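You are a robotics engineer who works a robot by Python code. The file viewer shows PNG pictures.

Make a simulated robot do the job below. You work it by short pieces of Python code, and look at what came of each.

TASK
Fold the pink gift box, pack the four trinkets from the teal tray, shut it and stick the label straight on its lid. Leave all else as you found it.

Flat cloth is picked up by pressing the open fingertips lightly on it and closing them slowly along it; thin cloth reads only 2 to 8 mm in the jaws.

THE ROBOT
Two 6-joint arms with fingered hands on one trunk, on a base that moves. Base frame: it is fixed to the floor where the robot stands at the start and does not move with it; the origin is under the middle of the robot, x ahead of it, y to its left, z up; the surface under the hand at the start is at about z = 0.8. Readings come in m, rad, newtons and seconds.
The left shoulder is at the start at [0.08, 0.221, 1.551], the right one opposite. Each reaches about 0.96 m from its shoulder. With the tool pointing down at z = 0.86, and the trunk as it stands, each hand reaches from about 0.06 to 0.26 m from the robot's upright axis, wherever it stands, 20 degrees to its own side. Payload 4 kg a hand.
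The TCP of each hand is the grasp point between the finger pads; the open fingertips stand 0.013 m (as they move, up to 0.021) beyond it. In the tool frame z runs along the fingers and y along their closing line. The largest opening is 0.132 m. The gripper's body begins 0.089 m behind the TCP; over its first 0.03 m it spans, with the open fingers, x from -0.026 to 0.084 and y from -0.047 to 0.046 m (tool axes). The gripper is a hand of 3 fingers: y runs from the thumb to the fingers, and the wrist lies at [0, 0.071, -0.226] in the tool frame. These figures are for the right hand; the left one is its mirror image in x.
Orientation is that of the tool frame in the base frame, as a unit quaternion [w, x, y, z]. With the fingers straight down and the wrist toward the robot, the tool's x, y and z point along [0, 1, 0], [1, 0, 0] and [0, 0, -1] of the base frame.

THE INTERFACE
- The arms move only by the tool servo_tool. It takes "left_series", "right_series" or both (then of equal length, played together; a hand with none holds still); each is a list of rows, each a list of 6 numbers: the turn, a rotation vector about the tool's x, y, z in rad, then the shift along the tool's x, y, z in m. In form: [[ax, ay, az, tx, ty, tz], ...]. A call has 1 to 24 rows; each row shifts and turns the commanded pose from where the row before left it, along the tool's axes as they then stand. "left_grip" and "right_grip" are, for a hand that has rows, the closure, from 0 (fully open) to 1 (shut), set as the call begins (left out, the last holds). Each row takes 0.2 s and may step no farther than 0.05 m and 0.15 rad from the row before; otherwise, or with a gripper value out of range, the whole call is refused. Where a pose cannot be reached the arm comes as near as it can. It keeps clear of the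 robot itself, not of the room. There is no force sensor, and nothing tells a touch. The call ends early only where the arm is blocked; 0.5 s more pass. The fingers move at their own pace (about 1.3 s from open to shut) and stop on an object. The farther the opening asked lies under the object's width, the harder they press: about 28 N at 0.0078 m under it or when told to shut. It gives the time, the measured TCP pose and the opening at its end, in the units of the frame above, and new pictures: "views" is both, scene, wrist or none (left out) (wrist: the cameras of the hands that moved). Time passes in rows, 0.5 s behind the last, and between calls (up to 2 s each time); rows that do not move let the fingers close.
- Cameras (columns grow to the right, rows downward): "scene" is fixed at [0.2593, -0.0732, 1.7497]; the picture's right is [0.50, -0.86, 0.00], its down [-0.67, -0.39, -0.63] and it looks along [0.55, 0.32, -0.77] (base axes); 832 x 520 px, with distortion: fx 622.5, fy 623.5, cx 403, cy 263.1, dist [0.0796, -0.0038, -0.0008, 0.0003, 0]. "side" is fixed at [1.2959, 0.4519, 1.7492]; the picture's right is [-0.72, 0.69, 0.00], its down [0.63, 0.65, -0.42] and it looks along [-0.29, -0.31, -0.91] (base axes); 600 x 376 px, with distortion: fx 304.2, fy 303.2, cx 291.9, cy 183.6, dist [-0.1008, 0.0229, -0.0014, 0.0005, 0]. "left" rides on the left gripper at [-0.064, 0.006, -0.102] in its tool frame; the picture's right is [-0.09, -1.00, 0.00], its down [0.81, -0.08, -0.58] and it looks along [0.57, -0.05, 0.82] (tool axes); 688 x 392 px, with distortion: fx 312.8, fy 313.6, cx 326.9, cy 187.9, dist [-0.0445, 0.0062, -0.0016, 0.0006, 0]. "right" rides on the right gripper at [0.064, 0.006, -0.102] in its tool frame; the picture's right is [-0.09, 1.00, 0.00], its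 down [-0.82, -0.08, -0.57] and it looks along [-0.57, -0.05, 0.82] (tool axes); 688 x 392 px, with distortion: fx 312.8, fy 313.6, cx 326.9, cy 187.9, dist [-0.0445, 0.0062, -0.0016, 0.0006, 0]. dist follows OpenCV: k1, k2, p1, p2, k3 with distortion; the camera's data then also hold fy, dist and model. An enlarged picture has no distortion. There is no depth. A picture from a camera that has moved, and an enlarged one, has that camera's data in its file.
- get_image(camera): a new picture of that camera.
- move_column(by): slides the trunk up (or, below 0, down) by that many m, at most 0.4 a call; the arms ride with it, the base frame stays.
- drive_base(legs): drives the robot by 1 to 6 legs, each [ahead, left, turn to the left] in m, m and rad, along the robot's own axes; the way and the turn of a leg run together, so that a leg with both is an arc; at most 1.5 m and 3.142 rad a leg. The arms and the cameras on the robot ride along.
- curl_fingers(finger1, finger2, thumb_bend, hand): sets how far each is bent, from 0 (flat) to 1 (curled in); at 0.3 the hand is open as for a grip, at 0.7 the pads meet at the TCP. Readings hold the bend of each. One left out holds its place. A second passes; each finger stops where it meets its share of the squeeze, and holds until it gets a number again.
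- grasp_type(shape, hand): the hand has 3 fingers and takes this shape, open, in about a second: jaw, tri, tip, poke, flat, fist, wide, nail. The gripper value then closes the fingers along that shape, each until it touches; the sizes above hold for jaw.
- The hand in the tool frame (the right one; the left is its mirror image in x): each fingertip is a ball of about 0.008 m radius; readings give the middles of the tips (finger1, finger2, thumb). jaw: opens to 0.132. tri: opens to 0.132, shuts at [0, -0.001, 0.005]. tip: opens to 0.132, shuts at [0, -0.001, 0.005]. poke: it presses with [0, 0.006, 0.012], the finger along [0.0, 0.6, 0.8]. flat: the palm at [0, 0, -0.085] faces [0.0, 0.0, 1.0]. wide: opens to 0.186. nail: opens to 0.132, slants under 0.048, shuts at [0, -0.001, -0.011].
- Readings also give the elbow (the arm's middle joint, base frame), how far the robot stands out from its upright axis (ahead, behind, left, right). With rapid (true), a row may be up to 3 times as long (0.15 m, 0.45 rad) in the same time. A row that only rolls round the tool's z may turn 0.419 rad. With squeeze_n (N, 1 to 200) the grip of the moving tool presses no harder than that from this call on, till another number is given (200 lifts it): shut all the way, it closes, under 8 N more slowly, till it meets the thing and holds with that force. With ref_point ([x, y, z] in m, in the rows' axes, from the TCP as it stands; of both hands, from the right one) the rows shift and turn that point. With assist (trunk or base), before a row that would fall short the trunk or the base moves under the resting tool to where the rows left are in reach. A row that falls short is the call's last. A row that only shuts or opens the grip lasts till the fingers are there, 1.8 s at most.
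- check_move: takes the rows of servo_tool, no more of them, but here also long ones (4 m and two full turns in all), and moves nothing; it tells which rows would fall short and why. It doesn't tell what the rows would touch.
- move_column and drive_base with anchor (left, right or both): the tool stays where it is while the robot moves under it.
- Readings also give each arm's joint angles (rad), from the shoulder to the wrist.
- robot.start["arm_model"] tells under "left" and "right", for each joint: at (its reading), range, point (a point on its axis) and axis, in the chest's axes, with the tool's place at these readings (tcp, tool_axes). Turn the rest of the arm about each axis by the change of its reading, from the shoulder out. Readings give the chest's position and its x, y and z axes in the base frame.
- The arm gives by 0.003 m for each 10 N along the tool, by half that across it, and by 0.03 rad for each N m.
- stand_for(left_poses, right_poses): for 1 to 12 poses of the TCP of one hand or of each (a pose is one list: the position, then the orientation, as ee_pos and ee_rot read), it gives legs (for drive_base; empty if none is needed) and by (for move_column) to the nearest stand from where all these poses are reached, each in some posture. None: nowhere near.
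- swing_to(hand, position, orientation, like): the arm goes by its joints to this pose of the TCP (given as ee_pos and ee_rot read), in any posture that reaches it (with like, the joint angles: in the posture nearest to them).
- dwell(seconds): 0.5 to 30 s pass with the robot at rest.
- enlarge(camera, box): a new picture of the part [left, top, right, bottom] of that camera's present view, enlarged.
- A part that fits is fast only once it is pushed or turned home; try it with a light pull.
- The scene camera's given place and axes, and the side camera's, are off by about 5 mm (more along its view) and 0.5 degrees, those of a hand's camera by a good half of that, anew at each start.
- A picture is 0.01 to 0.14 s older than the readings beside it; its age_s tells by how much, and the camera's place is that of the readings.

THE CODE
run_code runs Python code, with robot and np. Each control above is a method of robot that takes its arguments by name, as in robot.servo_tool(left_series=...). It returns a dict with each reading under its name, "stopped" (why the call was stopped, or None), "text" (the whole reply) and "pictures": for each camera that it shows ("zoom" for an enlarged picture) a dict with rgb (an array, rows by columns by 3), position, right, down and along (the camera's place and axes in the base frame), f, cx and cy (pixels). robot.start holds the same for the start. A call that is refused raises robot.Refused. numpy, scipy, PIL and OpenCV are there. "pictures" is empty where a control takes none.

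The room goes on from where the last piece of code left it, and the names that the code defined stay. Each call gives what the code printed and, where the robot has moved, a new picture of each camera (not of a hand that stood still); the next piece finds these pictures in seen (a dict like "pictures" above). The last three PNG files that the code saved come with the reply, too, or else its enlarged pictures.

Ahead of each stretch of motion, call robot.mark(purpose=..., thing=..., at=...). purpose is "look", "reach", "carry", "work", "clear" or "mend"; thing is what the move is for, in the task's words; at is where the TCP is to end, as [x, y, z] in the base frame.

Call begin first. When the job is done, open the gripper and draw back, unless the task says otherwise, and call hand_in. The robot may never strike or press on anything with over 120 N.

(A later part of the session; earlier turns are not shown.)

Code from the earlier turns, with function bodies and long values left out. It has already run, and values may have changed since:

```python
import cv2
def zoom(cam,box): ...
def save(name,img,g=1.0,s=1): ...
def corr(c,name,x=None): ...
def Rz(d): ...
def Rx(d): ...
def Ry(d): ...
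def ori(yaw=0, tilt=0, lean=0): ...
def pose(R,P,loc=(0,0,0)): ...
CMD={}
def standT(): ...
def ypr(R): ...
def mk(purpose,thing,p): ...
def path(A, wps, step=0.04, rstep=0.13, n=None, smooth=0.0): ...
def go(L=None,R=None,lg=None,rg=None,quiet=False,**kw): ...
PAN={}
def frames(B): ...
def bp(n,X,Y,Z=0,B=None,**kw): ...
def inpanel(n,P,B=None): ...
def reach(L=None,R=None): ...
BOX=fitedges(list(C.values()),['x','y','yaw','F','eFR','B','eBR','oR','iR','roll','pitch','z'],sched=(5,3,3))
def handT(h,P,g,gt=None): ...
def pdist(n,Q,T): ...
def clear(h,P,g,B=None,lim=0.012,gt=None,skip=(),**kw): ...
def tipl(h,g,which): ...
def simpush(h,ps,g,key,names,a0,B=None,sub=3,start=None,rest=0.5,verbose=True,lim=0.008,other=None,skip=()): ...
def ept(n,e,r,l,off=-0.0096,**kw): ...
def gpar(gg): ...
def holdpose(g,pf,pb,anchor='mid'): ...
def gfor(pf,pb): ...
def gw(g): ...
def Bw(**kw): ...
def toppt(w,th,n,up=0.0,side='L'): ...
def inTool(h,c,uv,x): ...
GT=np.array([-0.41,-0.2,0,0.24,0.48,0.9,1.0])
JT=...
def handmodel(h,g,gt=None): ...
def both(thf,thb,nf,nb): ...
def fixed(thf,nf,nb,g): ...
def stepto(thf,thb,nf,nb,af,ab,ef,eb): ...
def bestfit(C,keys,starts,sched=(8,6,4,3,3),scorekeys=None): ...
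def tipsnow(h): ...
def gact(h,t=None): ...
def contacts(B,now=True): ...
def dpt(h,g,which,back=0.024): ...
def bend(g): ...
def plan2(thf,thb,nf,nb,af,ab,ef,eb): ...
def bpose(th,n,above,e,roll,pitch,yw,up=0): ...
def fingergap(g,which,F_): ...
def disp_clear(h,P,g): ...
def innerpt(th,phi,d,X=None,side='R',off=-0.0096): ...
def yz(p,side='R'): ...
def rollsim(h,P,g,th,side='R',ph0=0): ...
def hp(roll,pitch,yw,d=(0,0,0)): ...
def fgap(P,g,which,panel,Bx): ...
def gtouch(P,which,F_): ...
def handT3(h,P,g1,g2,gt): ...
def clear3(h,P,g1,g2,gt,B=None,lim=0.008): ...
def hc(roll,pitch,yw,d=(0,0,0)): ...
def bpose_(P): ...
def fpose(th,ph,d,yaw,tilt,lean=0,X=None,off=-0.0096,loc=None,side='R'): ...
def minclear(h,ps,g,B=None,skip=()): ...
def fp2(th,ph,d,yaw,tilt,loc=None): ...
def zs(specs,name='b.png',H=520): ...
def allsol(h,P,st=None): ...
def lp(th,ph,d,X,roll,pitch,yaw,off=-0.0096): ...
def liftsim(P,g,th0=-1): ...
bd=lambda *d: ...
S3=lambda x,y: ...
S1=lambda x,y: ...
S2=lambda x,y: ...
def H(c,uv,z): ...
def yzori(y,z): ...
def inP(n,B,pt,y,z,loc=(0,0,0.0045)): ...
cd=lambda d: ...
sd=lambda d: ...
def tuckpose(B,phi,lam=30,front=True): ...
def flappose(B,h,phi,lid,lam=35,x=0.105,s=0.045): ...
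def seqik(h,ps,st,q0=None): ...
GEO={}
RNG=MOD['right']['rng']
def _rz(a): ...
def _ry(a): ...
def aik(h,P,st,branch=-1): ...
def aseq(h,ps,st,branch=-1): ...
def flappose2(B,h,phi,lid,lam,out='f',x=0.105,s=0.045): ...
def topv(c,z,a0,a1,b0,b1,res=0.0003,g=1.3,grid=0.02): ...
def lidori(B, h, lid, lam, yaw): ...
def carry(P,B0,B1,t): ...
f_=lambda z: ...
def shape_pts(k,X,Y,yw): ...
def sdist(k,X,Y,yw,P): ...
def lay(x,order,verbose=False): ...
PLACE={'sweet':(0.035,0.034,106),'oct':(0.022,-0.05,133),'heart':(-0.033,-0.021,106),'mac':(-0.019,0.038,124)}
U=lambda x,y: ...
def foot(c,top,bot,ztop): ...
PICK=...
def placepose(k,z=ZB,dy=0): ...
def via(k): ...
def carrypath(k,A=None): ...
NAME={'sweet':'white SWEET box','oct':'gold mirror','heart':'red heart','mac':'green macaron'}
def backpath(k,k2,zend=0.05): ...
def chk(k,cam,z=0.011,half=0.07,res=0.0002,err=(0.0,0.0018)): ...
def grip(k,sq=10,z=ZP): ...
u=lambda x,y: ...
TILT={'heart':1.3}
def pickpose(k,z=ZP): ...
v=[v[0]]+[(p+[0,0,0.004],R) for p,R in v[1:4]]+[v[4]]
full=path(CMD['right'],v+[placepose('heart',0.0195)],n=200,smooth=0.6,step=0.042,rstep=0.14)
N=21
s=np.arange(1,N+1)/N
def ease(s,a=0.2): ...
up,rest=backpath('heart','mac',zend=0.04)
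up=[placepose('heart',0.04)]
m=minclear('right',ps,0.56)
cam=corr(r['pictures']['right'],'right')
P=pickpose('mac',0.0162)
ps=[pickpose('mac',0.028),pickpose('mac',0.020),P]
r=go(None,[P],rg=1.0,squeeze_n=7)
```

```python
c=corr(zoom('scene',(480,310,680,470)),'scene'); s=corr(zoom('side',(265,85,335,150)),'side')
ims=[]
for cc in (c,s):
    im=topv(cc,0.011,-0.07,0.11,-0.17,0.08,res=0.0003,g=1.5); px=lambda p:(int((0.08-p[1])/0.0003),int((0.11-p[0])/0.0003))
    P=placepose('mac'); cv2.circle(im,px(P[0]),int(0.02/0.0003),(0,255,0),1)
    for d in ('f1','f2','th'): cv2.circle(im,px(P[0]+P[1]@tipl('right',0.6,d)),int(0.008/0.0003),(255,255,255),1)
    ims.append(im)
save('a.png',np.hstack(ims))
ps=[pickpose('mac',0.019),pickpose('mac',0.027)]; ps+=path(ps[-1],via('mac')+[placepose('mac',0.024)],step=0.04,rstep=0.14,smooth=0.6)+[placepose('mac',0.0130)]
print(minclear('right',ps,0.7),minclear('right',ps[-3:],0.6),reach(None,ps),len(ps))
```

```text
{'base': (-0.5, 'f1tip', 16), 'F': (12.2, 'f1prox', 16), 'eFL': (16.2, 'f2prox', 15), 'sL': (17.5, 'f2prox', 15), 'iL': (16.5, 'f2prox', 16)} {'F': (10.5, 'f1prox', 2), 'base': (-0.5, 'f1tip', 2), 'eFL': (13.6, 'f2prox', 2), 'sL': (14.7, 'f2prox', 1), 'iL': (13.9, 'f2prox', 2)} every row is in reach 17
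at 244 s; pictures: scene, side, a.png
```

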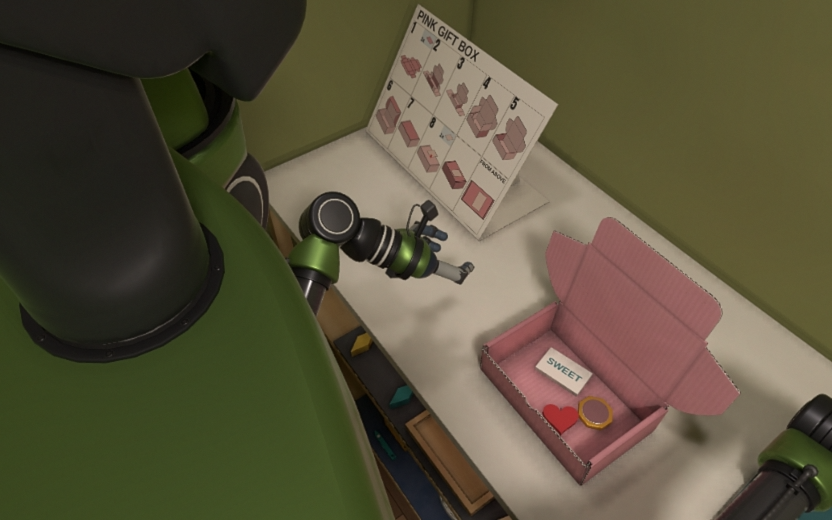

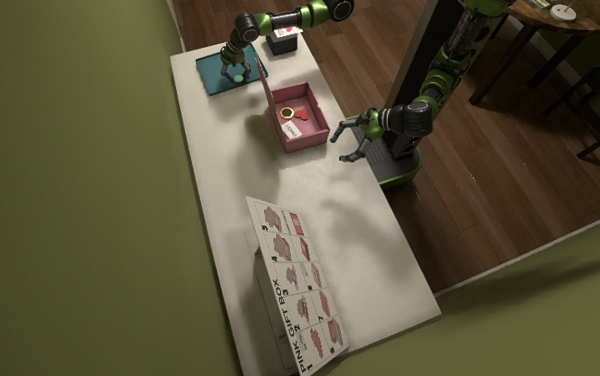

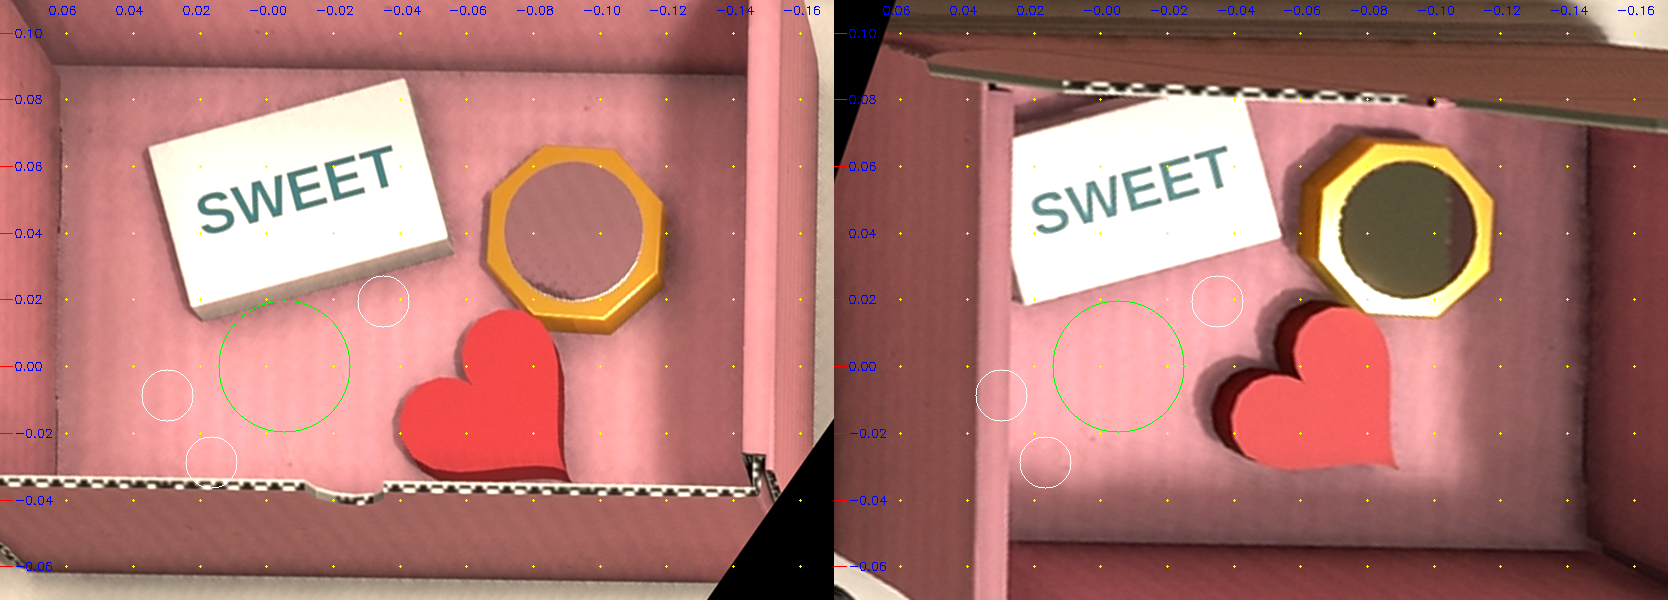

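```python
PLACE['mac']=(-0.021,0.037,124)
ps=[pickpose('mac',0.019),pickpose('mac',0.027)]; ps+=path(ps[-1],via('mac')+[placepose('mac',0.024)],step=0.04,rstep=0.14,smooth=0.6)+[placepose('mac',0.0132)]
print(minclear('right',ps,0.7),reach(None,ps),len(ps))
mk('carry',NAME['mac'],ps[-1][0])
r=go(None,ps); print(r['right_fingertips'])
zs([('side',(215,45,415,195),1.2),('right',(170,20,530,280),1.5)])
```

```text
{'F': (10.2, 'f1prox', 16), 'base': (-0.3, 'f1tip', 16), 'eFL': (17.2, 'f2prox', 15), 'sL': (18.5, 'f2prox', 15), 'iL': (17.5, 'f2prox', 16)} every row is in reach 17
NOTE ["right joints allow a turn about the tool's z of: [0.524, -1.571]"]
right [-0.0013 -0.0048  0.014 ] yaw,tilt,lean [123.3   0.1  -0.1] gap 0.0334  err(mm) [0.6 1.6 0.8] rot [ 0.2 -0.  -0.1]
   tips [[-0.0251, 0.0096, 0.0087], [-0.0055, 0.0233, 0.0091], [0.0114, -0.0247, 0.0101]] q [-0.808  0.468  1.143 -0.689 -1.745 -1.415]
t 248.3 stand [-0.497 -0.122  0.582  0.164] stopped None
[[0.012, 0.0251, 0.0053], [-0.0119, 0.0258, 0.005], [0.0003, -0.0236, 0.0039]]
at 248 s; pictures: scene, right, side, b.png
```

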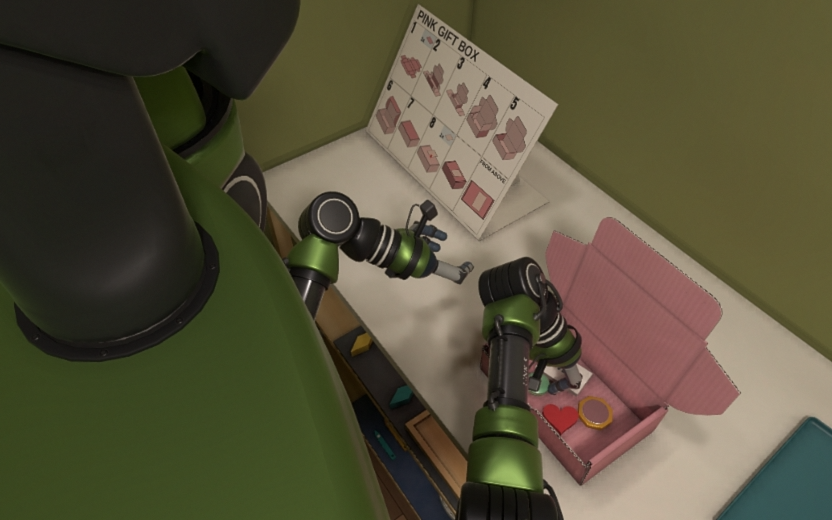

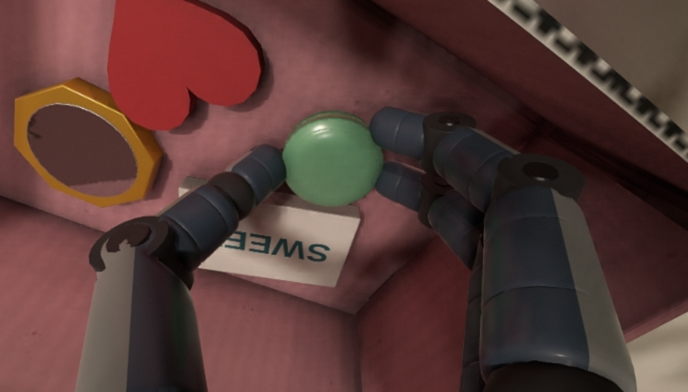

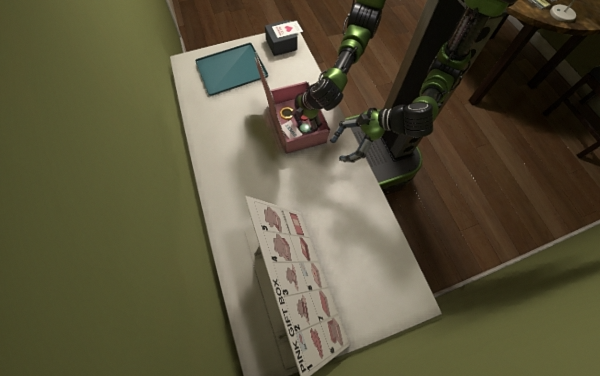

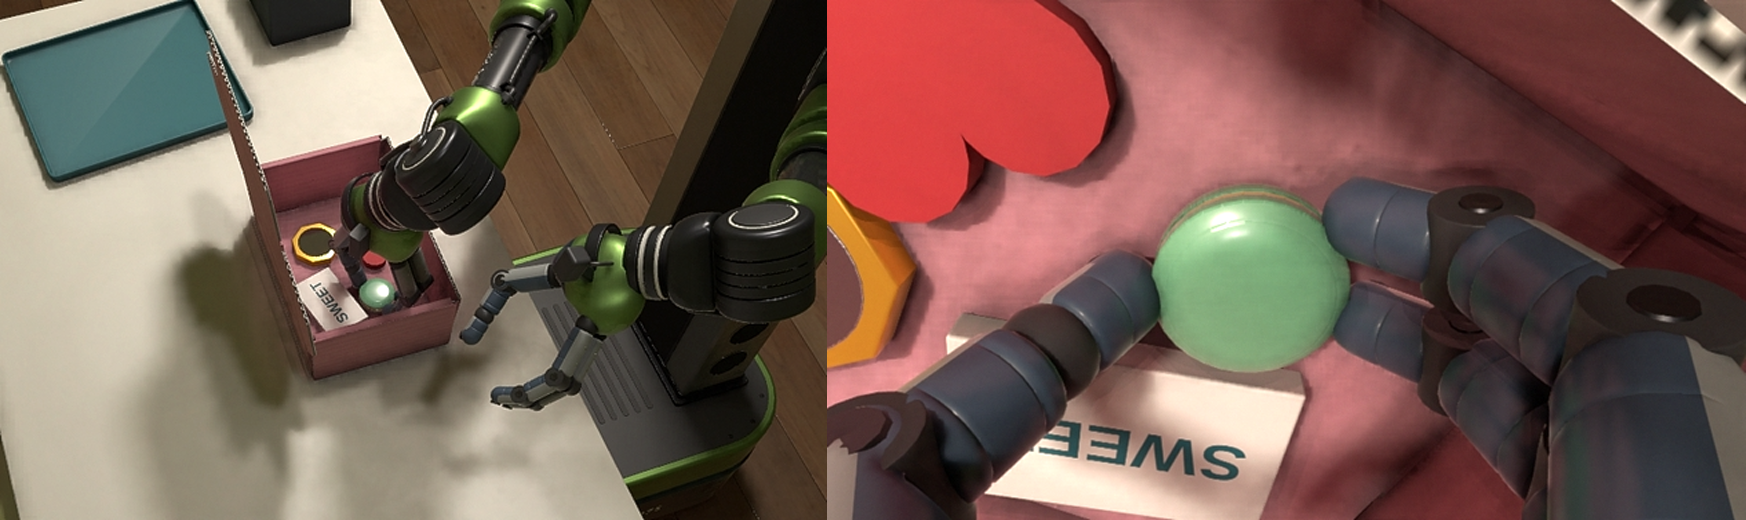

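```python
z=zoom('scene',(365,70,545,240)); save('a.png',np.clip(z['rgb']*1.4,0,255).astype(np.uint8))
print(BOX); print({k:(np.round(v,4).tolist() if not isinstance(v,(tuple,list,dict)) else v) for k,v in PAN.items() if k in('lid','tuck','flL','flR','F','B')})
```

```text
{'x': np.float64(0.018779905126960775), 'y': np.float64(-0.043651721470540555), 'z': 0.0005, 'yaw': np.float64(-0.5678682806443494), 'pitch': 0, 'roll': 0, 'F': np.float64(85.70776459261509), 'B': np.float64(84.58771279695527), 'lid': 0, 'tuck': 0.0, 'eFL': 90, 'eBL': 90, 'flL': 0.0, 'oL': np.float64(86.59519981408177), 'sL': 90, 'iL': 90, 'eFR': 90, 'eBR': 90, 'flR': 0.0, 'oR': np.float64(88.76955489704297), 'sR': 90, 'iR': 90}
{'F': {'par': 'base', 'poly': array([[-0.0765, -0.1158,  0.    ],
       [-0.0765,  0.1158,  0.    ],
       [-0.152 ,  0.1158,  0.    ],
       [-0.152 ,  0.011 ,  0.    ],
       [-0.143 ,  0.006 ,  0.    ],
       [-0.143 , -0.006 ,  0.    ],
       [-0.152 , -0.011 ,  0.    ],
       [-0.152 , -0.1158,  0.    ]]), 'hp': array([-0.0765,  0.    , -0.0008]), 'ax': array([0., 1., 0.])}, 'B': {'par': 'base', 'poly': array([[ 0.0765, -0.1158,  0.    ],
       [ 0.0765,  0.1158,  0.    ],
       [ 0.152 ,  0.1158,  0.    ],
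       [ 0.152 , -0.1158,  0.    ]]), 'hp': array([ 0.0765,  0.    , -0.0008]), 'ax': array([ 0., -1.,  0.])}, 'lid': {'par': 'B', 'poly': array([[ 0.152 , -0.1082,  0.    ],
       [ 0.152 ,  0.1082,  0.    ],
       [ 0.302 ,  0.1082,  0.    ],
       [ 0.302 , -0.1082,  0.    ]]), 'hp': array([ 0.1515,  0.    , -0.0008]), 'ax': array([ 0., -1.,  0.])}, 'tuck': {'par': 'lid', 'poly': array([[ 0.302 , -0.103 ,  0.    ],
       [ 0.302 ,  0.103 ,  0.    ],
       [ 0.35  ,  0.103 ,  0.    ],
       [ 0.3645,  0.097 ,  0.    ],
       [ 0.371 ,  0.081 ,  0.    ],
       [ 0.371 , -0.081 ,  0.    ],
       [ 0.3645, -0.097 ,  0.    ],
       [ 0.35  , -0.103 ,  0.    ]]), 'hp': array([ 0.3015,  0.    , -0.0008]), 'ax': array([ 0., -1.,  0.])}, 'flL': {'par': 'lid', 'poly': array([[0.1522, 0.1082, 0.    ],
       [0.155 , 0.118 , 0.    ],
       [0.161 , 0.13  , 0.    ],
       [0.171 , 0.143 , 0.    ],
       [0.19  , 0.158 , 0.    ],
       [0.2175, 0.174 , 0.    ],
       [0.2715, 0.174 , 0.    ],
       [0.295 , 0.1082, 0.    ]]), 'hp': array([ 0.    ,  0.1075, -0.0008]), 'ax': array([1., 0., 0.])}, 'flR': {'par': 'lid', 'poly': array([[ 0.1522, -0.1082,  0.    ],
       [ 0.155 , -0.118 ,  0.    ],
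       [ 0.161 , -0.13  ,  0.    ],
       [ 0.171 , -0.143 ,  0.    ],
       [ 0.19  , -0.158 ,  0.    ],
       [ 0.2175, -0.174 ,  0.    ],
       [ 0.2715, -0.174 ,  0.    ],
       [ 0.295 , -0.1082,  0.    ]]), 'hp': array([ 0.    , -0.1075, -0.0008]), 'ax': array([-1.,  0.,  0.])}}
at 248 s; pictures: a.png
```

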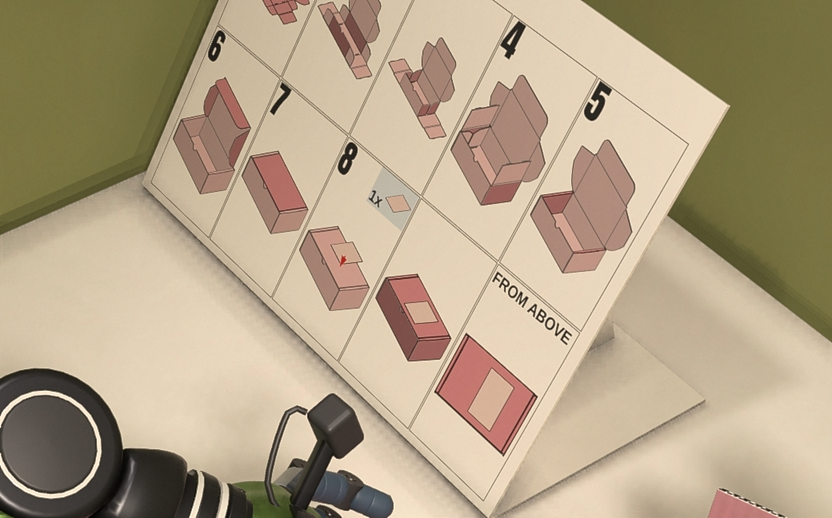

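```python
print(RNG)
S,N=handmodel('right',0.55)
for n in dict.fromkeys(N): m=N==n; print(n,m.sum(),np.round(S[m][0],4),np.round(S[m][-1],4))
```

```text
[[-1.8675  1.8675]
 [-1.1519  2.1642]
 [ 0.0349  2.5656]
 [-2.8623  2.8623]
 [-2.0071  2.0071]
 [-3.002   3.002 ]]
f1prox 7 [ 0.012  0.025 -0.095  0.011] [ 0.012   0.0552 -0.051   0.011 ]
f1mid 7 [ 0.012   0.0552 -0.051   0.0098] [ 0.012   0.0483 -0.0173  0.009 ]
f1dist 6 [ 0.012   0.0483 -0.0173  0.0088] [0.012  0.0395 0.0013 0.0081]
f1tip 1 [0.012  0.0377 0.005  0.008 ] [0.012  0.0377 0.005  0.008 ]
f2prox 7 [-0.012  0.025 -0.095  0.011] [-0.012   0.0552 -0.051   0.011 ]
f2mid 7 [-0.012   0.0552 -0.051   0.0098] [-0.012   0.0483 -0.0173  0.009 ]
f2dist 6 [-0.012   0.0483 -0.0173  0.0088] [-0.012   0.0395  0.0013  0.0081]
f2tip 1 [-0.012   0.0377  0.005   0.008 ] [-0.012   0.0377  0.005   0.008 ]
thprox 7 [ 0.    -0.025 -0.095  0.011] [ 0.     -0.0552 -0.051   0.011 ]
thmid 7 [ 0.     -0.0552 -0.051   0.0098] [ 0.     -0.0483 -0.0173  0.009 ]
thdist 6 [ 0.     -0.0483 -0.0173  0.0088] [ 0.     -0.0403  0.0004  0.0081]
thtip 1 [ 0.     -0.0387  0.004   0.008 ] [ 0.     -0.0387  0.004   0.008 ]
palm 6 [ 0.    -0.018 -0.113  0.028] [ 0.     0.018 -0.128  0.028]
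wrist 5 [ 0.     0.    -0.16   0.034] [ 0.     0.071 -0.226  0.054]
cam 2 [ 0.07   0.006 -0.116  0.019] [ 0.045  0.006 -0.13   0.012]
box 1 [-0.032  0.    -0.125  0.013] [-0.032  0.    -0.125  0.013]
at 248 s; pictures: none, as the robot has not moved
```

```python
from scipy.optimize import brentq
def flB(B,phi,lid=0,**kw): return dict(B,flL=phi,flR=phi,lid=lid,**kw)
def lowf(h): return 'f2'
def hookpose(B,h,phi,lam,yaw,s0,x0,g,gt,gap=0.0,lid=0):
    Bx=flB(B,phi,lid); n='flR' if h=='right' else 'flL'; sg=-1 if h=='right' else 1
    R=lidori(Bx,h,lid,lam,yaw); S,N=handmodel(h,g,gt); tip=S[list(N).index('f2tip'),:3]; T=frames(Bx)
    m=np.array([x[0]=='f' for x in N])
    def P(d): return pose(R,bp(n,0.1515+x0,sg*(0.1075+s0),-0.0016-0.008-d,Bx),tip)
    def f(d):
        p=P(d); Q=p[0]+S[m,:3]@R.T; dd,q=pdist(n,Q,T); return (dd-S[m,3]).min()-gap
    for d in np.arange(0.04,-0.003,-0.001):
        if f(d)<0: d=brentq(f,d,d+0.001); break
    return P(d),d,Bx
def thumbgap(h,P,Bx,g,gt):
    Q,r,N=handT(h,P,g,gt); m=np.array([x[:2]=='th' for x in N]); q=inpanel('lid',Q[m],Bx); i=(q[:,2]-r[m]).argmin(); return q[i,2]-r[m][i],q[i]
for g,gt in((0.55,0.55),(0.8,0.3),(0.9,0.2)):
  for lam in (58,70):
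    print('g',g,gt,'lam',lam)
    for phi,s0 in((0,0.061),(15,0.058),(30,0.055),(45,0.052),(60,0.05)):
        def f(y):
            P,d,Bx=hookpose(BOX,'right',phi,lam,y,s0,0.085,g,gt); return thumbgap('right',P,Bx,g,gt)[0]-0.0005
        try: y=brentq(f,-45,60)
        except Exception as e: print(phi,'none'); continue
        P,d,Bx=hookpose(BOX,'right',phi,lam,y,s0,0.085,g,gt); PL,_,_=hookpose(BOX,'left',phi,lam,y,s0,0.085,g,gt)
        a,ra,na=handT('left',PL,g,gt); b,rb,nb=handT('right',P,g,gt); dd=(np.linalg.norm(a[:,None]-b[None],axis=2)-ra[:,None]-rb[None]).min()
        print(phi,'yaw %.0f d %.1f'%(y,d*1000),np.round(P[0],3),'thumb',np.round(thumbgap('right',P,Bx,g,gt)[1]-[0.1515,0,0],3),'hh %.0f'%(dd*1000),[round(aik(h,p,(-0.55,-0.04,0.62))[1],2) for h,p in(('left',PL),('right',P))])
```

```text
g 0.55 0.55 lam 58
0 none
15 none
30 none
45 none
60 none
g 0.55 0.55 lam 70
0 none
15 none
30 none
45 none
60 none
g 0.8 0.3 lam 58
0 none
15 none
30 none
45 none
60 none
g 0.8 0.3 lam 70
0 none
15 none
30 none
45 none
60 none
g 0.9 0.2 lam 58
0 none
15 none
30 none
45 none
60 none
g 0.9 0.2 lam 70
0 none
15 none
30 none
45 none
60 yaw 19 d 3.1 [ 0.077 -0.173  0.175] thumb [ 0.097 -0.072  0.008] hh 89 [np.float64(0.72), np.float64(0.72)]
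at 248 s; pictures: none, as the robot has not moved
```

```python
def hhd(PL,PR,g,gt):
    a,ra,na=handT('left',PL,g,gt); b,rb,nb=handT('right',PR,g,gt); return (np.linalg.norm(a[:,None]-b[None],axis=2)-ra[:,None]-rb[None]).min()
def solveyaw(B,h,phi,lam,s0,x0,g,gt,tg=0.0005):
    def f(y):
        P,d,Bx=hookpose(B,h,phi,lam,y,s0,x0,g,gt); return thumbgap(h,P,Bx,g,gt)[0]-tg
    ys=np.arange(-30,45,5.0); v=[f(y) for y in ys]
    for i in range(len(ys)-1):
        if v[i]*v[i+1]<0: return brentq(f,ys[i],ys[i+1],xtol=0.05)
    return None
for g,gt in((0.55,0.55),(0.8,0.3),(0.9,0.2)):
  for lam in (58,70):
    print('g',g,gt,'lam',lam)
    for phi,s0 in((0,0.061),(15,0.058),(30,0.055),(45,0.052),(60,0.05)):
        y=solveyaw(BOX,'right',phi,lam,s0,0.085,g,gt)
        if y is None: print(phi,'none'); continue
        P,d,Bx=hookpose(BOX,'right',phi,lam,y,s0,0.085,g,gt); PL,_,_=hookpose(BOX,'left',phi,lam,y,s0,0.085,g,gt)
        print(phi,'yaw %.0f d %.1f'%(y,d*1000),np.round(P[0],3),'thumb',np.round(thumbgap('right',P,Bx,g,gt)[1]-[0.1515,0,0],3),'hh %.0f'%(hhd(PL,P,g,gt)*1000),np.round([aik(h,p,(-0.55,-0.04,0.62))[1] for h,p in(('left',PL),('right',P))],2),np.round([aik(h,p,(-0.497,-0.123,0.582))[1] for h,p in(('left',PL),('right',P))],2))
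```

```text
g 0.55 0.55 lam 58
Traceback (most recent call last):
  File "code198", line 14, in <module>
    y=solveyaw(BOX,'right',phi,lam,s0,0.085,g,gt)
  File "code198", line 6, in solveyaw
    ys=np.arange(-30,45,5.0); v=[f(y) for y in ys]
                                 ~^^^
  File "code198", line 5, in f
    P,d,Bx=hookpose(B,h,phi,lam,y,s0,x0,g,gt); return thumbgap(h,P,Bx,g,gt)[0]-tg
           ~~~~~~~~^^^^^^^^^^^^^^^^^^^^^^^^^^
  File "code197", line 12, in hookpose
    if f(d)<0: d=brentq(f,d,d+0.001); break
                 ~~~~~~^^^^^^^^^^^^^
ValueError: f(a) and f(b) must have different signs
at 248 s; pictures: none, as the robot has not moved
```

```python
def hookpose(B,h,phi,lam,yaw,s0,x0,g,gt,gap=0.0,lid=0):
    Bx=flB(B,phi,lid); n='flR' if h=='right' else 'flL'; sg=-1 if h=='right' else 1
    R=lidori(Bx,h,lid,lam,yaw); S,N=handmodel(h,g,gt); tip=S[list(N).index('f2tip'),:3]; T=frames(Bx)
    m=np.array([x[0]=='f' and x[2:] in('tip','dist','mid') for x in N])
    def P(d): return pose(R,bp(n,0.1515+x0,sg*(0.1075+s0),-0.0016-0.008-d,Bx),tip)
    def f(d):
        p=P(d); Q=p[0]+S[m,:3]@R.T; dd,q=pdist(n,Q,T); return (dd-S[m,3]).min()-gap
    d=-0.0005
    while f(d)<0 and d<0.04: d+=0.001
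    if d>0 and f(d)>0: d=brentq(f,d-0.001,d)
    return P(d),d,Bx
for g,gt in((0.55,0.55),(0.8,0.3),(0.9,0.2)):
  for lam in (58,70):
    print('g',g,gt,'lam',lam)
    for phi,s0 in((0,0.061),(15,0.058),(30,0.055),(45,0.052),(60,0.05)):
        y=solveyaw(BOX,'right',phi,lam,s0,0.085,g,gt)
        if y is None: print(phi,'none'); continue
        P,d,Bx=hookpose(BOX,'right',phi,lam,y,s0,0.085,g,gt); PL,_,_=hookpose(BOX,'left',phi,lam,y,s0,0.085,g,gt)
        print(phi,'yaw %.0f d %.1f'%(y,d*1000),np.round(P[0],3),'thumb',np.round(thumbgap('right',P,Bx,g,gt)[1]-[0.1515,0,0],3),'hh %.0f'%(hhd(PL,P,g,gt)*1000),np.round([aik(h,p,(-0.55,-0.04,0.62))[1] for h,p in(('left',PL),('right',P))],2),np.round([aik(h,p,(-0.497,-0.123,0.582))[1] for h,p in(('left',PL),('right',P))],2))
```

```text
g 0.55 0.55 lam 58
0 yaw -23 d 7.1 [ 0.113 -0.178  0.172] thumb [ 0.096 -0.096  0.009] hh 171 [0.53 0.53] [0.29 0.62]
15 yaw -12 d 8.0 [ 0.106 -0.175  0.172] thumb [ 0.096 -0.092  0.008] hh 149 [0.73 0.73] [0.48 0.6 ]
30 yaw -2 d 8.4 [ 0.099 -0.17   0.173] thumb [ 0.096 -0.087  0.008] hh 122 [0.77 0.76] [0.54 0.56]
45 yaw 8 d 7.9 [ 0.093 -0.163  0.173] thumb [ 0.096 -0.081  0.008] hh 95 [0.73 0.72] [0.48 0.55]
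60 yaw 16 d 6.3 [ 0.087 -0.154  0.174] thumb [ 0.096 -0.074  0.008] hh 68 [0.72 0.71] [0.45 0.57]
g 0.55 0.55 lam 70
0 yaw -22 d 8.2 [ 0.112 -0.178  0.172] thumb [ 0.097 -0.097  0.008] hh 173 [0.66 0.66] [0.41 0.7 ]
15 yaw -11 d 9.2 [ 0.105 -0.176  0.172] thumb [ 0.097 -0.093  0.008] hh 151 [0.87 0.85] [0.64 0.62]
30 yaw -1 d 9.7 [ 0.098 -0.171  0.173] thumb [ 0.097 -0.088  0.008] hh 122 [0.79 0.78] [0.56 0.58]
45 yaw 9 d 9.2 [ 0.092 -0.164  0.174] thumb [ 0.097 -0.082  0.008] hh 94 [0.76 0.75] [0.51 0.58]
60 yaw 17 d 7.5 [ 0.086 -0.155  0.174] thumb [ 0.097 -0.075  0.009] hh 59 [0.76 0.75] [0.48 0.62]
g 0.8 0.3 lam 58
0 yaw -21 d 4.7 [ 0.118 -0.193  0.171] thumb [ 0.096 -0.095  0.009] hh 175 [0.54 0.54] [0.3  0.62]
15 yaw -10 d 5.5 [ 0.107 -0.191  0.172] thumb [ 0.096 -0.091  0.009] hh 164 [0.73 0.74] [0.48 0.59]
30 yaw 0 d 5.4 [ 0.097 -0.186  0.173] thumb [ 0.096 -0.086  0.009] hh 142 [0.76 0.74] [0.54 0.54]
45 yaw 9 d 4.8 [ 0.089 -0.178  0.174] thumb [ 0.096 -0.079  0.008] hh 114 [0.71 0.7 ] [0.47 0.52]
60 yaw 17 d 3.0 [ 0.081 -0.167  0.175] thumb [ 0.096 -0.071  0.009] hh 86 [0.69 0.68] [0.43 0.54]
g 0.8 0.3 lam 70
0 yaw -20 d 5.6 [ 0.117 -0.193  0.171] thumb [ 0.097 -0.096  0.009] hh 176 [0.67 0.68] [0.42 0.7 ]
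15 yaw -9 d 6.5 [ 0.106 -0.191  0.172] thumb [ 0.097 -0.092  0.008] hh 165 [0.86 0.85] [0.64 0.61]
30 yaw 1 d 6.6 [ 0.096 -0.186  0.173] thumb [ 0.097 -0.087  0.009] hh 142 [0.78 0.76] [0.56 0.56]
45 yaw 10 d 6.0 [ 0.087 -0.178  0.174] thumb [ 0.097 -0.08   0.008] hh 112 [0.74 0.73] [0.49 0.56]
60 yaw 19 d 4.3 [ 0.08  -0.168  0.175] thumb [ 0.097 -0.073  0.009] hh 80 [0.73 0.73] [0.47 0.59]
g 0.9 0.2 lam 58
0 yaw -21 d 4.0 [ 0.12  -0.199  0.171] thumb [ 0.096 -0.095  0.009] hh 174 [0.54 0.54] [0.3  0.62]
15 yaw -9 d 4.4 [ 0.108 -0.197  0.172] thumb [ 0.096 -0.091  0.009] hh 165 [0.74 0.74] [0.49 0.59]
30 yaw 1 d 4.5 [ 0.097 -0.192  0.173] thumb [ 0.096 -0.085  0.008] hh 151 [0.75 0.74] [0.53 0.53]
45 yaw 10 d 3.6 [ 0.087 -0.183  0.174] thumb [ 0.096 -0.079  0.008] hh 124 [0.7  0.69] [0.46 0.51]
60 yaw 18 d 1.8 [ 0.079 -0.173  0.175] thumb [ 0.096 -0.071  0.009] hh 95 [0.68 0.67] [0.43 0.53]
g 0.9 0.2 lam 70
0 yaw -20 d 4.9 [ 0.118 -0.2    0.171] thumb [ 0.097 -0.096  0.009] hh 175 [0.67 0.68] [0.42 0.7 ]
15 yaw -8 d 5.5 [ 0.106 -0.197  0.172] thumb [ 0.097 -0.091  0.009] hh 166 [0.86 0.84] [0.65 0.6 ]
30 yaw 2 d 5.6 [ 0.095 -0.192  0.173] thumb [ 0.097 -0.086  0.008] hh 152 [0.77 0.76] [0.55 0.56]
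45 yaw 11 d 4.8 [ 0.085 -0.184  0.174] thumb [ 0.097 -0.08   0.009] hh 122 [0.73 0.72] [0.49 0.55]
60 yaw 19 d 3.1 [ 0.077 -0.173  0.175] thumb [ 0.097 -0.072  0.008] hh 89 [0.72 0.72] [0.46 0.58]
at 248 s; pictures: none, as the robot has not moved
```

```python
print(GT,np.round(JT,4)); print(GEO['right'])
def tuckhook(B,h,tau,yaw,s0,Y,g,gt,side=0,gap=0.0,lid=0):
    Bx=dict(B,tuck=tau,lid=lid); T=frames(Bx); t,Rl=T['lid']
    # lid frame: X up the lid, Z inner normal; fingers toward +X, tool z into the lid
    R=Rl@Ry(-yaw)@Rx(side)@yzori((1,0,0),(0,0,-1)); S,N=handmodel(h,g,gt); N=list(N)
    m=np.array([x[0]=='f' and x[2:] in('tip','dist','mid') for x in N]); tip=(S[N.index('f1tip'),:3]+S[N.index('f2tip'),:3])/2
    def P(d): return pose(R,bp('tuck',0.3015+s0,Y,-0.0096-d,Bx),tip)
    def f(d):
        p=P(d); Q=p[0]+S[m,:3]@R.T; dd,q=pdist('tuck',Q,T); return (dd-S[m,3]).min()-gap
    d=-0.0005
    while f(d)<0 and d<0.04: d+=0.001
    if d>0 and f(d)>0: d=brentq(f,d-0.001,d)
    return P(d),d,Bx
ST0=(-0.497,-0.123,0.582); STS=[ST0,(-0.497,-0.123,0.65),(-0.55,-0.04,0.62),(-0.55,-0.04,0.70),(-0.52,-0.08,0.66)]
def mg(h,P): return np.round([aik(h,P,s)[1] for s in STS],2),np.round(aik(h,P,ST0)[0],2)
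for g in (0.55,0.35):
  for tau,s0 in((0,0.063),(20,0.06),(45,0.057),(70,0.055),(90,0.055),(110,0.055)):
    ys=np.arange(-30,45,1.0); v=[thumbgap('right',*[tuckhook(BOX,'right',tau,y,s0,-0.01,g,g)[i] for i in(0,2)],g,g)[0] for y in ys]
    y=ys[np.argmin(np.abs(v))]; P,d,Bx=tuckhook(BOX,'right',tau,y,s0,-0.01,g,g)
    print(g,tau,'yaw',y,'d %.1f'%(d*1000),np.round(P[0],3),np.round(ypr(P[1])),np.round(thumbgap('right',P,Bx,g,g)[1]-[0.1515,0,0],3),*mg('right',P))
```

```text
[-0.41 -0.2   0.    0.24  0.48  0.9   1.  ] [[ 0.0625 -0.055   0.086  -0.03    0.101  -0.012 ]
 [ 0.06   -0.053   0.078  -0.026   0.0868 -0.003 ]
 [ 0.0585 -0.052   0.069  -0.02    0.074   0.005 ]
 [ 0.059  -0.053   0.061  -0.02    0.0582  0.005 ]
 [ 0.0575 -0.052   0.052  -0.018   0.0423  0.005 ]
 [ 0.044  -0.046   0.03   -0.014   0.0146  0.005 ]
 [ 0.04   -0.044   0.024  -0.013   0.008   0.005 ]]
{'S': array([ 0.0754, -0.2223,  0.0002]), 'u': array([ 0.0391, -0.3749]), 'f': array([-0.0369, -0.3421]), 'R0': array([[-0.    ,  0.7641,  0.6451],
       [ 1.    , -0.0006,  0.0007],
       [ 0.0009,  0.6451, -0.7641]]), 'wl': array([-0.    ,  0.0707, -0.2256]), 's': -1}
0.55 0 yaw -21.0 d 10.1 [ 0.12  -0.055  0.253] [-1. 64.  0.] [ 0.142 -0.01   0.009] [0.15 0.32 0.28 0.5  0.36] [-0.67  0.37  1.82 -0.26 -1.86  0.56]
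0.55 20 yaw -5.0 d 11.3 [ 0.109 -0.055  0.251] [-1. 80.  0.] [ 0.137 -0.01   0.009] [0.46 0.63 0.63 0.84 0.69] [-0.74  0.22  1.87 -0.45 -1.55  0.63]
0.55 45 yaw 14.0 d 10.8 [ 0.096 -0.054  0.242] [-1. 99.  0.] [ 0.13  -0.01   0.008] [0.78 0.96 0.84 1.08 0.95] [-0.8   0.08  1.79 -0.74 -1.16  0.86]
0.55 70 yaw 30.0 d 8.2 [ 0.085 -0.054  0.226] [ -1. 115.   0.] [ 0.118 -0.01   0.008] [0.97 0.95 1.05 0.79 0.96] [-0.82  0.05  1.6  -1.16 -0.89  1.25]
0.55 90 yaw 38.0 d 4.0 [ 0.079 -0.054  0.207] [ -1. 123.   0.] [ 0.102 -0.01   0.008] [1.01 0.73 0.91 0.51 0.73] [-0.82  0.06  1.43 -1.47 -0.83  1.56]
0.55 110 yaw 38.0 d 0.0 [ 0.077 -0.054  0.184] [ -1. 123.   0.] [ 0.079 -0.01   0.008] [0.93 0.62 0.82 0.34 0.62] [-0.83  0.07  1.34 -1.53 -0.83  1.66]
0.35 0 yaw -20.0 d 19.9 [ 0.125 -0.055  0.24 ] [-1. 65.  0.] [ 0.117 -0.01   0.007] [0.21 0.38 0.34 0.56 0.42] [-0.66  0.36  1.79 -0.27 -1.8   0.57]
0.35 20 yaw -7.0 d 17.7 [ 0.111 -0.055  0.24 ] [-1. 78.  0.] [ 0.114 -0.01   0.008] [0.45 0.62 0.62 0.83 0.68] [-0.73  0.22  1.85 -0.42 -1.56  0.63]
0.35 45 yaw 9.0 d 14.5 [ 0.096 -0.054  0.231] [-1. 94.  0.] [ 0.105 -0.01   0.008] [0.77 0.93 0.82 1.06 0.93] [-0.79  0.1   1.8  -0.66 -1.23  0.81]
0.35 70 yaw 21.0 d 9.2 [ 0.083 -0.054  0.213] [ -1. 106.   0.] [ 0.089 -0.01   0.009] [0.89 1.04 0.96 0.9  1.06] [-0.83  0.04  1.67 -0.94 -1.    1.07]
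0.35 90 yaw 27.0 d 4.1 [ 0.077 -0.054  0.193] [ -1. 112.   0.] [ 0.071 -0.01   0.008] [1.02 0.89 1.05 0.71 0.89] [-0.84  0.03  1.55 -1.14 -0.9   1.29]
0.35 110 yaw 27.0 d 0.0 [ 0.075 -0.054  0.169] [ -1. 112.   0.] [ 0.047 -0.01   0.008] [1.02 0.79 0.97 0.59 0.8 ] [-0.84  0.04  1.47 -1.2  -0.88  1.37]
at 248 s; pictures: none, as the robot has not moved
```

```python
def clr(h,P,g,gt,Bx,skip=(),lim=0.012):
    return clear(h,P,g,Bx,lim=lim,gt=gt,skip=skip)
STS=[ST0,(-0.55,-0.04,0.62),(-0.55,-0.04,0.70),(-0.58,-0.04,0.75),(-0.52,-0.04,0.75)]
for g,gt in((0.55,0.55),(0.8,0.3)):
  for tk in (55,):
    for lid,Bb,lam,yaw,s0,x0 in((0,84.6,70,3,0.05,0.09),(20,89,58,0,0.05,0.09),(40,89,46,0,0.05,0.095),(55,89,38,-5,0.048,0.10),(55,89,30,-5,0.048,0.10),(60,89,33,-10,0.046,0.105)):
        Bq=dict(BOX,B=Bb,tuck=tk)
        P,d,Bx=hookpose(Bq,'right',95,lam,yaw,s0,x0,g,gt,lid=lid); PL,_,_=hookpose(Bq,'left',95,lam,yaw,s0,x0,g,gt,lid=lid)
        print(g,lid,lam,np.round(P[0],3),'d%.1f'%(d*1000),'hh %.0f'%(hhd(PL,P,g,gt)*1000),clr('right',P,g,gt,Bx,('flR',)),mg('right',P)[0],mg('left',PL)[0])
```

```text
0.55 0 70 [ 0.062 -0.119  0.182] d0.3 hh 12 {} [0.54 0.68 0.91 0.98 1.  ] [0.43 0.68 0.92 0.97 1.  ]
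0.55 20 58 [ 0.016 -0.119  0.156] d1.1 hh 18 {} [0.6  0.74 0.94 0.84 0.81] [0.51 0.75 0.94 0.83 0.84]
0.55 40 46 [-0.007 -0.119  0.129] d1.5 hh 19 {} [-0.18  0.85  0.59  0.45  0.35] [0.65 0.85 0.62 0.48 0.38]
0.55 55 38 [-0.021 -0.121  0.103] d3.3 hh 28 {'oR': 'f2dist 8.2', 'sR': 'f2dist 8.6', 'iR': 'f2tip 9.2'} [0.   0.75 0.49 0.25 0.32] [0.68 0.78 0.52 0.23 0.35]
0.55 55 30 [-0.019 -0.121  0.104] d3.6 hh 27 {'oR': 'f2tip 8.8', 'sR': 'f2tip 8.8', 'iR': 'f2tip 9.2'} [0.77 0.83 0.71 0.52 0.46] [0.66 0.84 0.73 0.51 0.5 ]
0.55 60 33 [-0.027 -0.122  0.095] d5.2 hh 37 {'F': 'thmid 0.8', 'eFR': 'f2tip 6.9', 'oR': 'f2dist 3.0', 'sR': 'f2tip 3.4', 'iR': 'f2tip 4.4'} [0.35 0.85 0.62 0.25 0.44] [0.68 0.86 0.65 0.23 0.44]
0.8 0 70 [ 0.061 -0.135  0.182] d0.3 hh 38 {} [0.51 0.66 0.9  1.   0.98] [0.43 0.67 0.91 0.99 0.99]
0.8 20 58 [ 0.016 -0.135  0.156] d1.1 hh 44 {} [0.58 0.73 0.93 0.85 0.88] [0.51 0.74 0.93 0.84 0.9 ]
0.8 40 46 [-0.007 -0.136  0.129] d1.5 hh 45 {} [0.72 0.84 0.67 0.52 0.44] [0.65 0.84 0.7  0.55 0.48]
0.8 55 38 [-0.02  -0.137  0.104] d3.3 hh 54 {'oR': 'f2dist 8.3', 'sR': 'f2dist 8.8', 'iR': 'f2tip 9.2'} [0.23 0.82 0.57 0.28 0.41] [0.69 0.85 0.6  0.26 0.44]
0.8 55 30 [-0.019 -0.137  0.105] d3.6 hh 54 {'oR': 'f2tip 8.8', 'sR': 'f2tip 8.8', 'iR': 'f2tip 9.2'} [0.75 0.82 0.79 0.54 0.56] [0.66 0.83 0.81 0.53 0.59]
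0.8 60 33 [-0.026 -0.139  0.097] d5.2 hh 61 {'F': 'thmid 2.4', 'eFR': 'f2tip 6.9', 'oR': 'f2tip 3.1', 'sR': 'f2tip 3.4', 'iR': 'f2tip 4.4'} [0.56 0.84 0.7  0.29 0.48] [0.69 0.85 0.73 0.27 0.47]
at 248 s; pictures: none, as the robot has not moved
```

```python
KP={'Lstart':('right',(np.array([-0.05,-0.05,0.20]),ori(0,22))),'Lmid':('right',(np.array([-0.045,-0.05,0.135]),ori(0,32))),'Lend':('right',(np.array([-0.045,-0.05,0.08]),ori(0,45))),
'press':('right',(np.array([-0.04,-0.045,0.087]),ori(0,40))),'brace':('left',(np.array([0.11,0.0,0.05]),ori(90,0,-0))),'brace2':('left',(np.array([0.11,0.0,0.15]),ori(90,0,0))),
'lab':('right',(np.array([-0.135,-0.475,0.077]),ori(1,80))),'lab2':('right',(np.array([-0.135,-0.475,0.12]),ori(1,70))),'labplace':('right',(np.array([-0.03,-0.064,0.09]),ori(0,70)))}
Bq=dict(BOX,B=89,tuck=55)
KP['flap0']=('right',hookpose(BOX,'right',0,65,-21,0.061,0.085,0.8,0.3)[0]); KP['down40']=('right',hookpose(Bq,'right',95,46,0,0.05,0.095,0.8,0.3,lid=40)[0]); KP['down55']=('right',hookpose(Bq,'right',95,33,-5,0.048,0.10,0.8,0.3,lid=55)[0])
KP['tuck0']=('right',tuckhook(BOX,'right',0,-21,0.063,-0.01,0.8,0.3)[0]); KP['tuck110']=('right',tuckhook(BOX,'right',110,20,0.055,-0.01,0.8,0.3)[0])
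print(list(KP))
for a in (-0.50,-0.55,-0.60):
  for b in (-0.04,-0.08):
    for z in (0.58,0.62,0.66,0.70,0.75):
        print(a,b,z,np.round([aik(h,P,(a,b,z))[1] for h,P in KP.values()],2))
```

```text
['Lstart', 'Lmid', 'Lend', 'press', 'brace', 'brace2', 'lab', 'lab2', 'labplace', 'flap0', 'down40', 'down55', 'tuck0', 'tuck110']
-0.5 -0.04 0.58 [-0.57 -0.25  0.14  0.03  0.45  0.25  0.58  0.37  0.56  0.54  0.65  0.67  0.08  0.72]
-0.5 -0.04 0.62 [-0.46 -0.13  0.26  0.15  0.54  0.33  0.65  0.49  0.67  0.59  0.71  0.71  0.19  0.85]
-0.5 -0.04 0.66 [-0.35 -0.02  0.38  0.26  0.57  0.41  0.65  0.6   0.8   0.64  0.72  0.74  0.3   0.98]
-0.5 -0.04 0.7 [-0.24  0.1   0.49  0.38  0.37  0.5   0.65  0.73  0.93  0.68  0.56  0.61  0.41  1.02]
-0.5 -0.04 0.75 [-0.1   0.24  0.64  0.53 -0.25  0.62  0.65  0.74  0.98  0.74  0.4   0.46  0.55  0.8 ]
-0.5 -0.08 0.58 [-0.53 -0.23  0.14  0.04  0.4   0.2   0.52  0.31  0.59  0.63  0.68  0.71  0.1   0.8 ]
-0.5 -0.08 0.62 [-0.42 -0.11  0.26  0.16  0.49  0.27  0.65  0.42  0.7   0.68  0.7   0.68  0.2   0.92]
-0.5 -0.08 0.66 [-0.32  0.    0.37  0.27  0.59  0.36  0.7   0.54  0.8   0.73  0.43  0.48  0.31  1.05]
-0.5 -0.08 0.7 [-0.21  0.12  0.49  0.39  0.42  0.44  0.72  0.67  0.91  0.78  0.26  0.34  0.41  0.95]
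-0.5 -0.08 0.75 [-0.07  0.26  0.64  0.54 -0.03  0.56  0.72  0.74  0.95  0.83  0.13  0.2   0.55  0.71]
-0.55 -0.04 0.58 [-0.53 -0.22  0.16  0.05  0.53  0.31  0.62  0.43  0.65  0.57  0.74  0.8   0.15  0.83]
-0.55 -0.04 0.62 [-0.43 -0.11  0.27  0.16  0.41  0.39  0.75  0.54  0.76  0.62  0.84  0.83  0.25  0.95]
-0.55 -0.04 0.66 [-0.32  0.    0.39  0.28  0.18  0.48  0.84  0.65  0.88  0.67  0.84  0.84  0.35  1.07]
-0.55 -0.04 0.7 [-0.21  0.11  0.5   0.39 -0.4   0.5   0.84  0.78  0.99  0.71  0.67  0.69  0.46  0.91]
-0.55 -0.04 0.75 [-0.08  0.26  0.65  0.54 -1.    0.25  0.84  0.89  0.93  0.74  0.49  0.53  0.6   0.67]
-0.55 -0.08 0.58 [-0.49 -0.2   0.16  0.06  0.47  0.26  0.56  0.36  0.63  0.65  0.76  0.82  0.16  0.9 ]
-0.55 -0.08 0.62 [-0.39 -0.09  0.28  0.18  0.46  0.34  0.69  0.47  0.73  0.7   0.87  0.86  0.26  1.02]
-0.55 -0.08 0.66 [-0.28  0.02  0.39  0.29  0.24  0.43  0.76  0.59  0.84  0.75  0.66  0.66  0.36  0.99]
-0.55 -0.08 0.7 [-0.18  0.14  0.51  0.41 -0.3   0.52  0.8   0.72  0.95  0.8   0.45  0.49  0.47  0.83]
-0.55 -0.08 0.75 [-0.04  0.28  0.66  0.56 -0.91  0.31  0.87  0.81  0.85  0.76  0.28  0.33  0.6   0.57]
-0.6 -0.04 0.58 [-0.47 -0.18  0.18  0.08  0.11  0.41  0.68  0.5   0.68  0.61  0.84  0.91  0.22  0.96]
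-0.6 -0.04 0.62 [-0.38 -0.07  0.29  0.19 -0.39  0.4   0.81  0.61  0.79  0.66  0.96  0.96  0.32  1.07]
-0.6 -0.04 0.66 [-0.27  0.04  0.41  0.31 -0.78  0.23  0.92  0.72  0.9   0.7   0.91  0.89  0.42  0.93]
-0.6 -0.04 0.7 [-0.17  0.15  0.53  0.42 -1.21 -0.2   0.96  0.84  1.01  0.73  0.73  0.72  0.52  0.76]
-0.6 -0.04 0.75 [-0.03  0.29  0.68  0.58 -1.78 -0.68  0.81  0.97  0.8   0.5   0.54  0.38  0.66  0.49]
-0.6 -0.08 0.58 [-0.43 -0.15  0.19  0.1   0.19  0.36  0.62  0.44  0.66  0.68  0.86  0.93  0.24  1.03]
-0.6 -0.08 0.62 [-0.34 -0.05  0.31  0.21 -0.29  0.45  0.75  0.54  0.77  0.73  0.99  0.97  0.34  1.  ]
-0.6 -0.08 0.66 [-0.24  0.06  0.42  0.33 -0.69  0.3   0.85  0.66  0.88  0.78  0.77  0.76  0.44  0.85]
-0.6 -0.08 0.7 [-0.13  0.17  0.54  0.44 -1.12  0.03  0.88  0.79  0.94  0.75  0.56  0.58  0.54  0.67]
-0.6 -0.08 0.75 [ 0.    0.32  0.7   0.61 -1.69 -0.59  0.88  0.9   0.72  0.52  0.36  0.34  0.68  0.37]
at 248 s; pictures: none, as the robot has not moved
```

```python
def afk(h,q,st):
    G=GEO[h]; s=G['s']; a1=q[0]*s; Rc=Rz(st[3] if len(st)>3 else 0)
    u=np.array([G['u'][0],0,G['u'][1]]); f=np.array([G['f'][0],0,G['f'][1]])
    w=G['S']+_rz(a1)@(_ry(-q[1])@u+_ry(-q[1]-q[2])@f)
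    R=_rz(a1)@_ry(-q[1]-q[2])@_rz(q[3]*s)@_ry(-q[4])@_rz(q[5]*s)@G['R0']
    return (np.array(st[:3])+Rc@(w-R@G['wl']),Rc@R)
st=standT(); q,_=aik('right',CMD['right'],st); P=afk('right',q,st); print(P[0]-CMD['right'][0],np.abs(P[1]-CMD['right'][1]).max(),q)
G_=0.62
for Y in (-0.01,-0.04):
  for side in (-30,-15,0,15,30):
    ys=np.arange(-40,0,1.0); v=[thumbgap('right',*[tuckhook(BOX,'right',0,y,0.062,Y,G_,G_,side,gap=0.001)[i] for i in(0,2)],G_,G_)[0]-0.0015 for y in ys]
    y=ys[np.argmin(np.abs(v))]; P,d,Bx=tuckhook(BOX,'right',0,y,0.062,Y,G_,G_,side,gap=0.001)
    print(Y,side,'yaw',y,'d %.1f'%(d*1000),np.round(P[0],3),np.round(ypr(P[1])),np.round(thumbgap('right',P,Bx,G_,G_)[1]-[0.1515,0,0],3),np.round(aik('right',P,st)[1],2),np.round(aik('right',P,st)[0],2))
zs([('side',(225,40,345,160),1.3),('scene',(520,200,760,440),1.3)])
```

```text
[0. 0. 0.] 3.3306690738754696e-16 [-0.803   0.4764  1.1186 -0.6915 -1.7314 -1.4153]
-0.01 -30 yaw -26.0 d 11.7 [ 0.122 -0.052  0.258] [-27.  62. -15.] [ 0.152 -0.01   0.009] -0.07 [-0.77  0.64  1.38 -0.52 -2.08  0.95]
-0.01 -15 yaw -26.0 d 10.8 [ 0.12  -0.053  0.258] [-13.  59.  -8.] [ 0.152 -0.01   0.01 ] -0.02 [-0.72  0.52  1.63 -0.39 -2.03  0.74]
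-0.01 0 yaw -25.0 d 9.7 [ 0.12  -0.055  0.258] [-1. 60.  0.] [ 0.152 -0.01   0.01 ] 0.06 [-0.65  0.41  1.81 -0.22 -1.94  0.55]
-0.01 15 yaw -26.0 d 10.8 [ 0.12  -0.056  0.258] [12. 59.  8.] [ 0.152 -0.01   0.01 ] 0.11 [-0.53  0.35  1.9   0.02 -1.89  0.35]
-0.01 30 yaw -26.0 d 11.7 [ 0.122 -0.057  0.258] [26. 62. 15.] [ 0.152 -0.011  0.009] 0.17 [-0.4   0.32  1.91  0.27 -1.84  0.13]
-0.04 -30 yaw -26.0 d 11.7 [ 0.121 -0.082  0.258] [-27.  62. -15.] [ 0.152 -0.04   0.009] -0.09 [-0.73  0.59  1.47 -0.53 -2.1   0.89]
-0.04 -15 yaw -26.0 d 10.8 [ 0.12  -0.083  0.258] [-13.  59.  -8.] [ 0.152 -0.04   0.01 ] -0.03 [-0.68  0.47  1.71 -0.39 -2.04  0.69]
-0.04 0 yaw -25.0 d 9.7 [ 0.119 -0.085  0.258] [-1. 60.  0.] [ 0.152 -0.04   0.01 ] 0.05 [-0.6   0.37  1.88 -0.21 -1.96  0.5 ]
-0.04 15 yaw -26.0 d 10.8 [ 0.12  -0.086  0.258] [12. 59.  8.] [ 0.152 -0.04   0.01 ] 0.09 [-0.47  0.32  1.95  0.04 -1.91  0.3 ]
-0.04 30 yaw -26.0 d 11.7 [ 0.121 -0.087  0.258] [26. 62. 15.] [ 0.152 -0.04   0.009] 0.14 [-0.34  0.29  1.95  0.3  -1.86  0.08]
at 248 s; pictures: b.png
```

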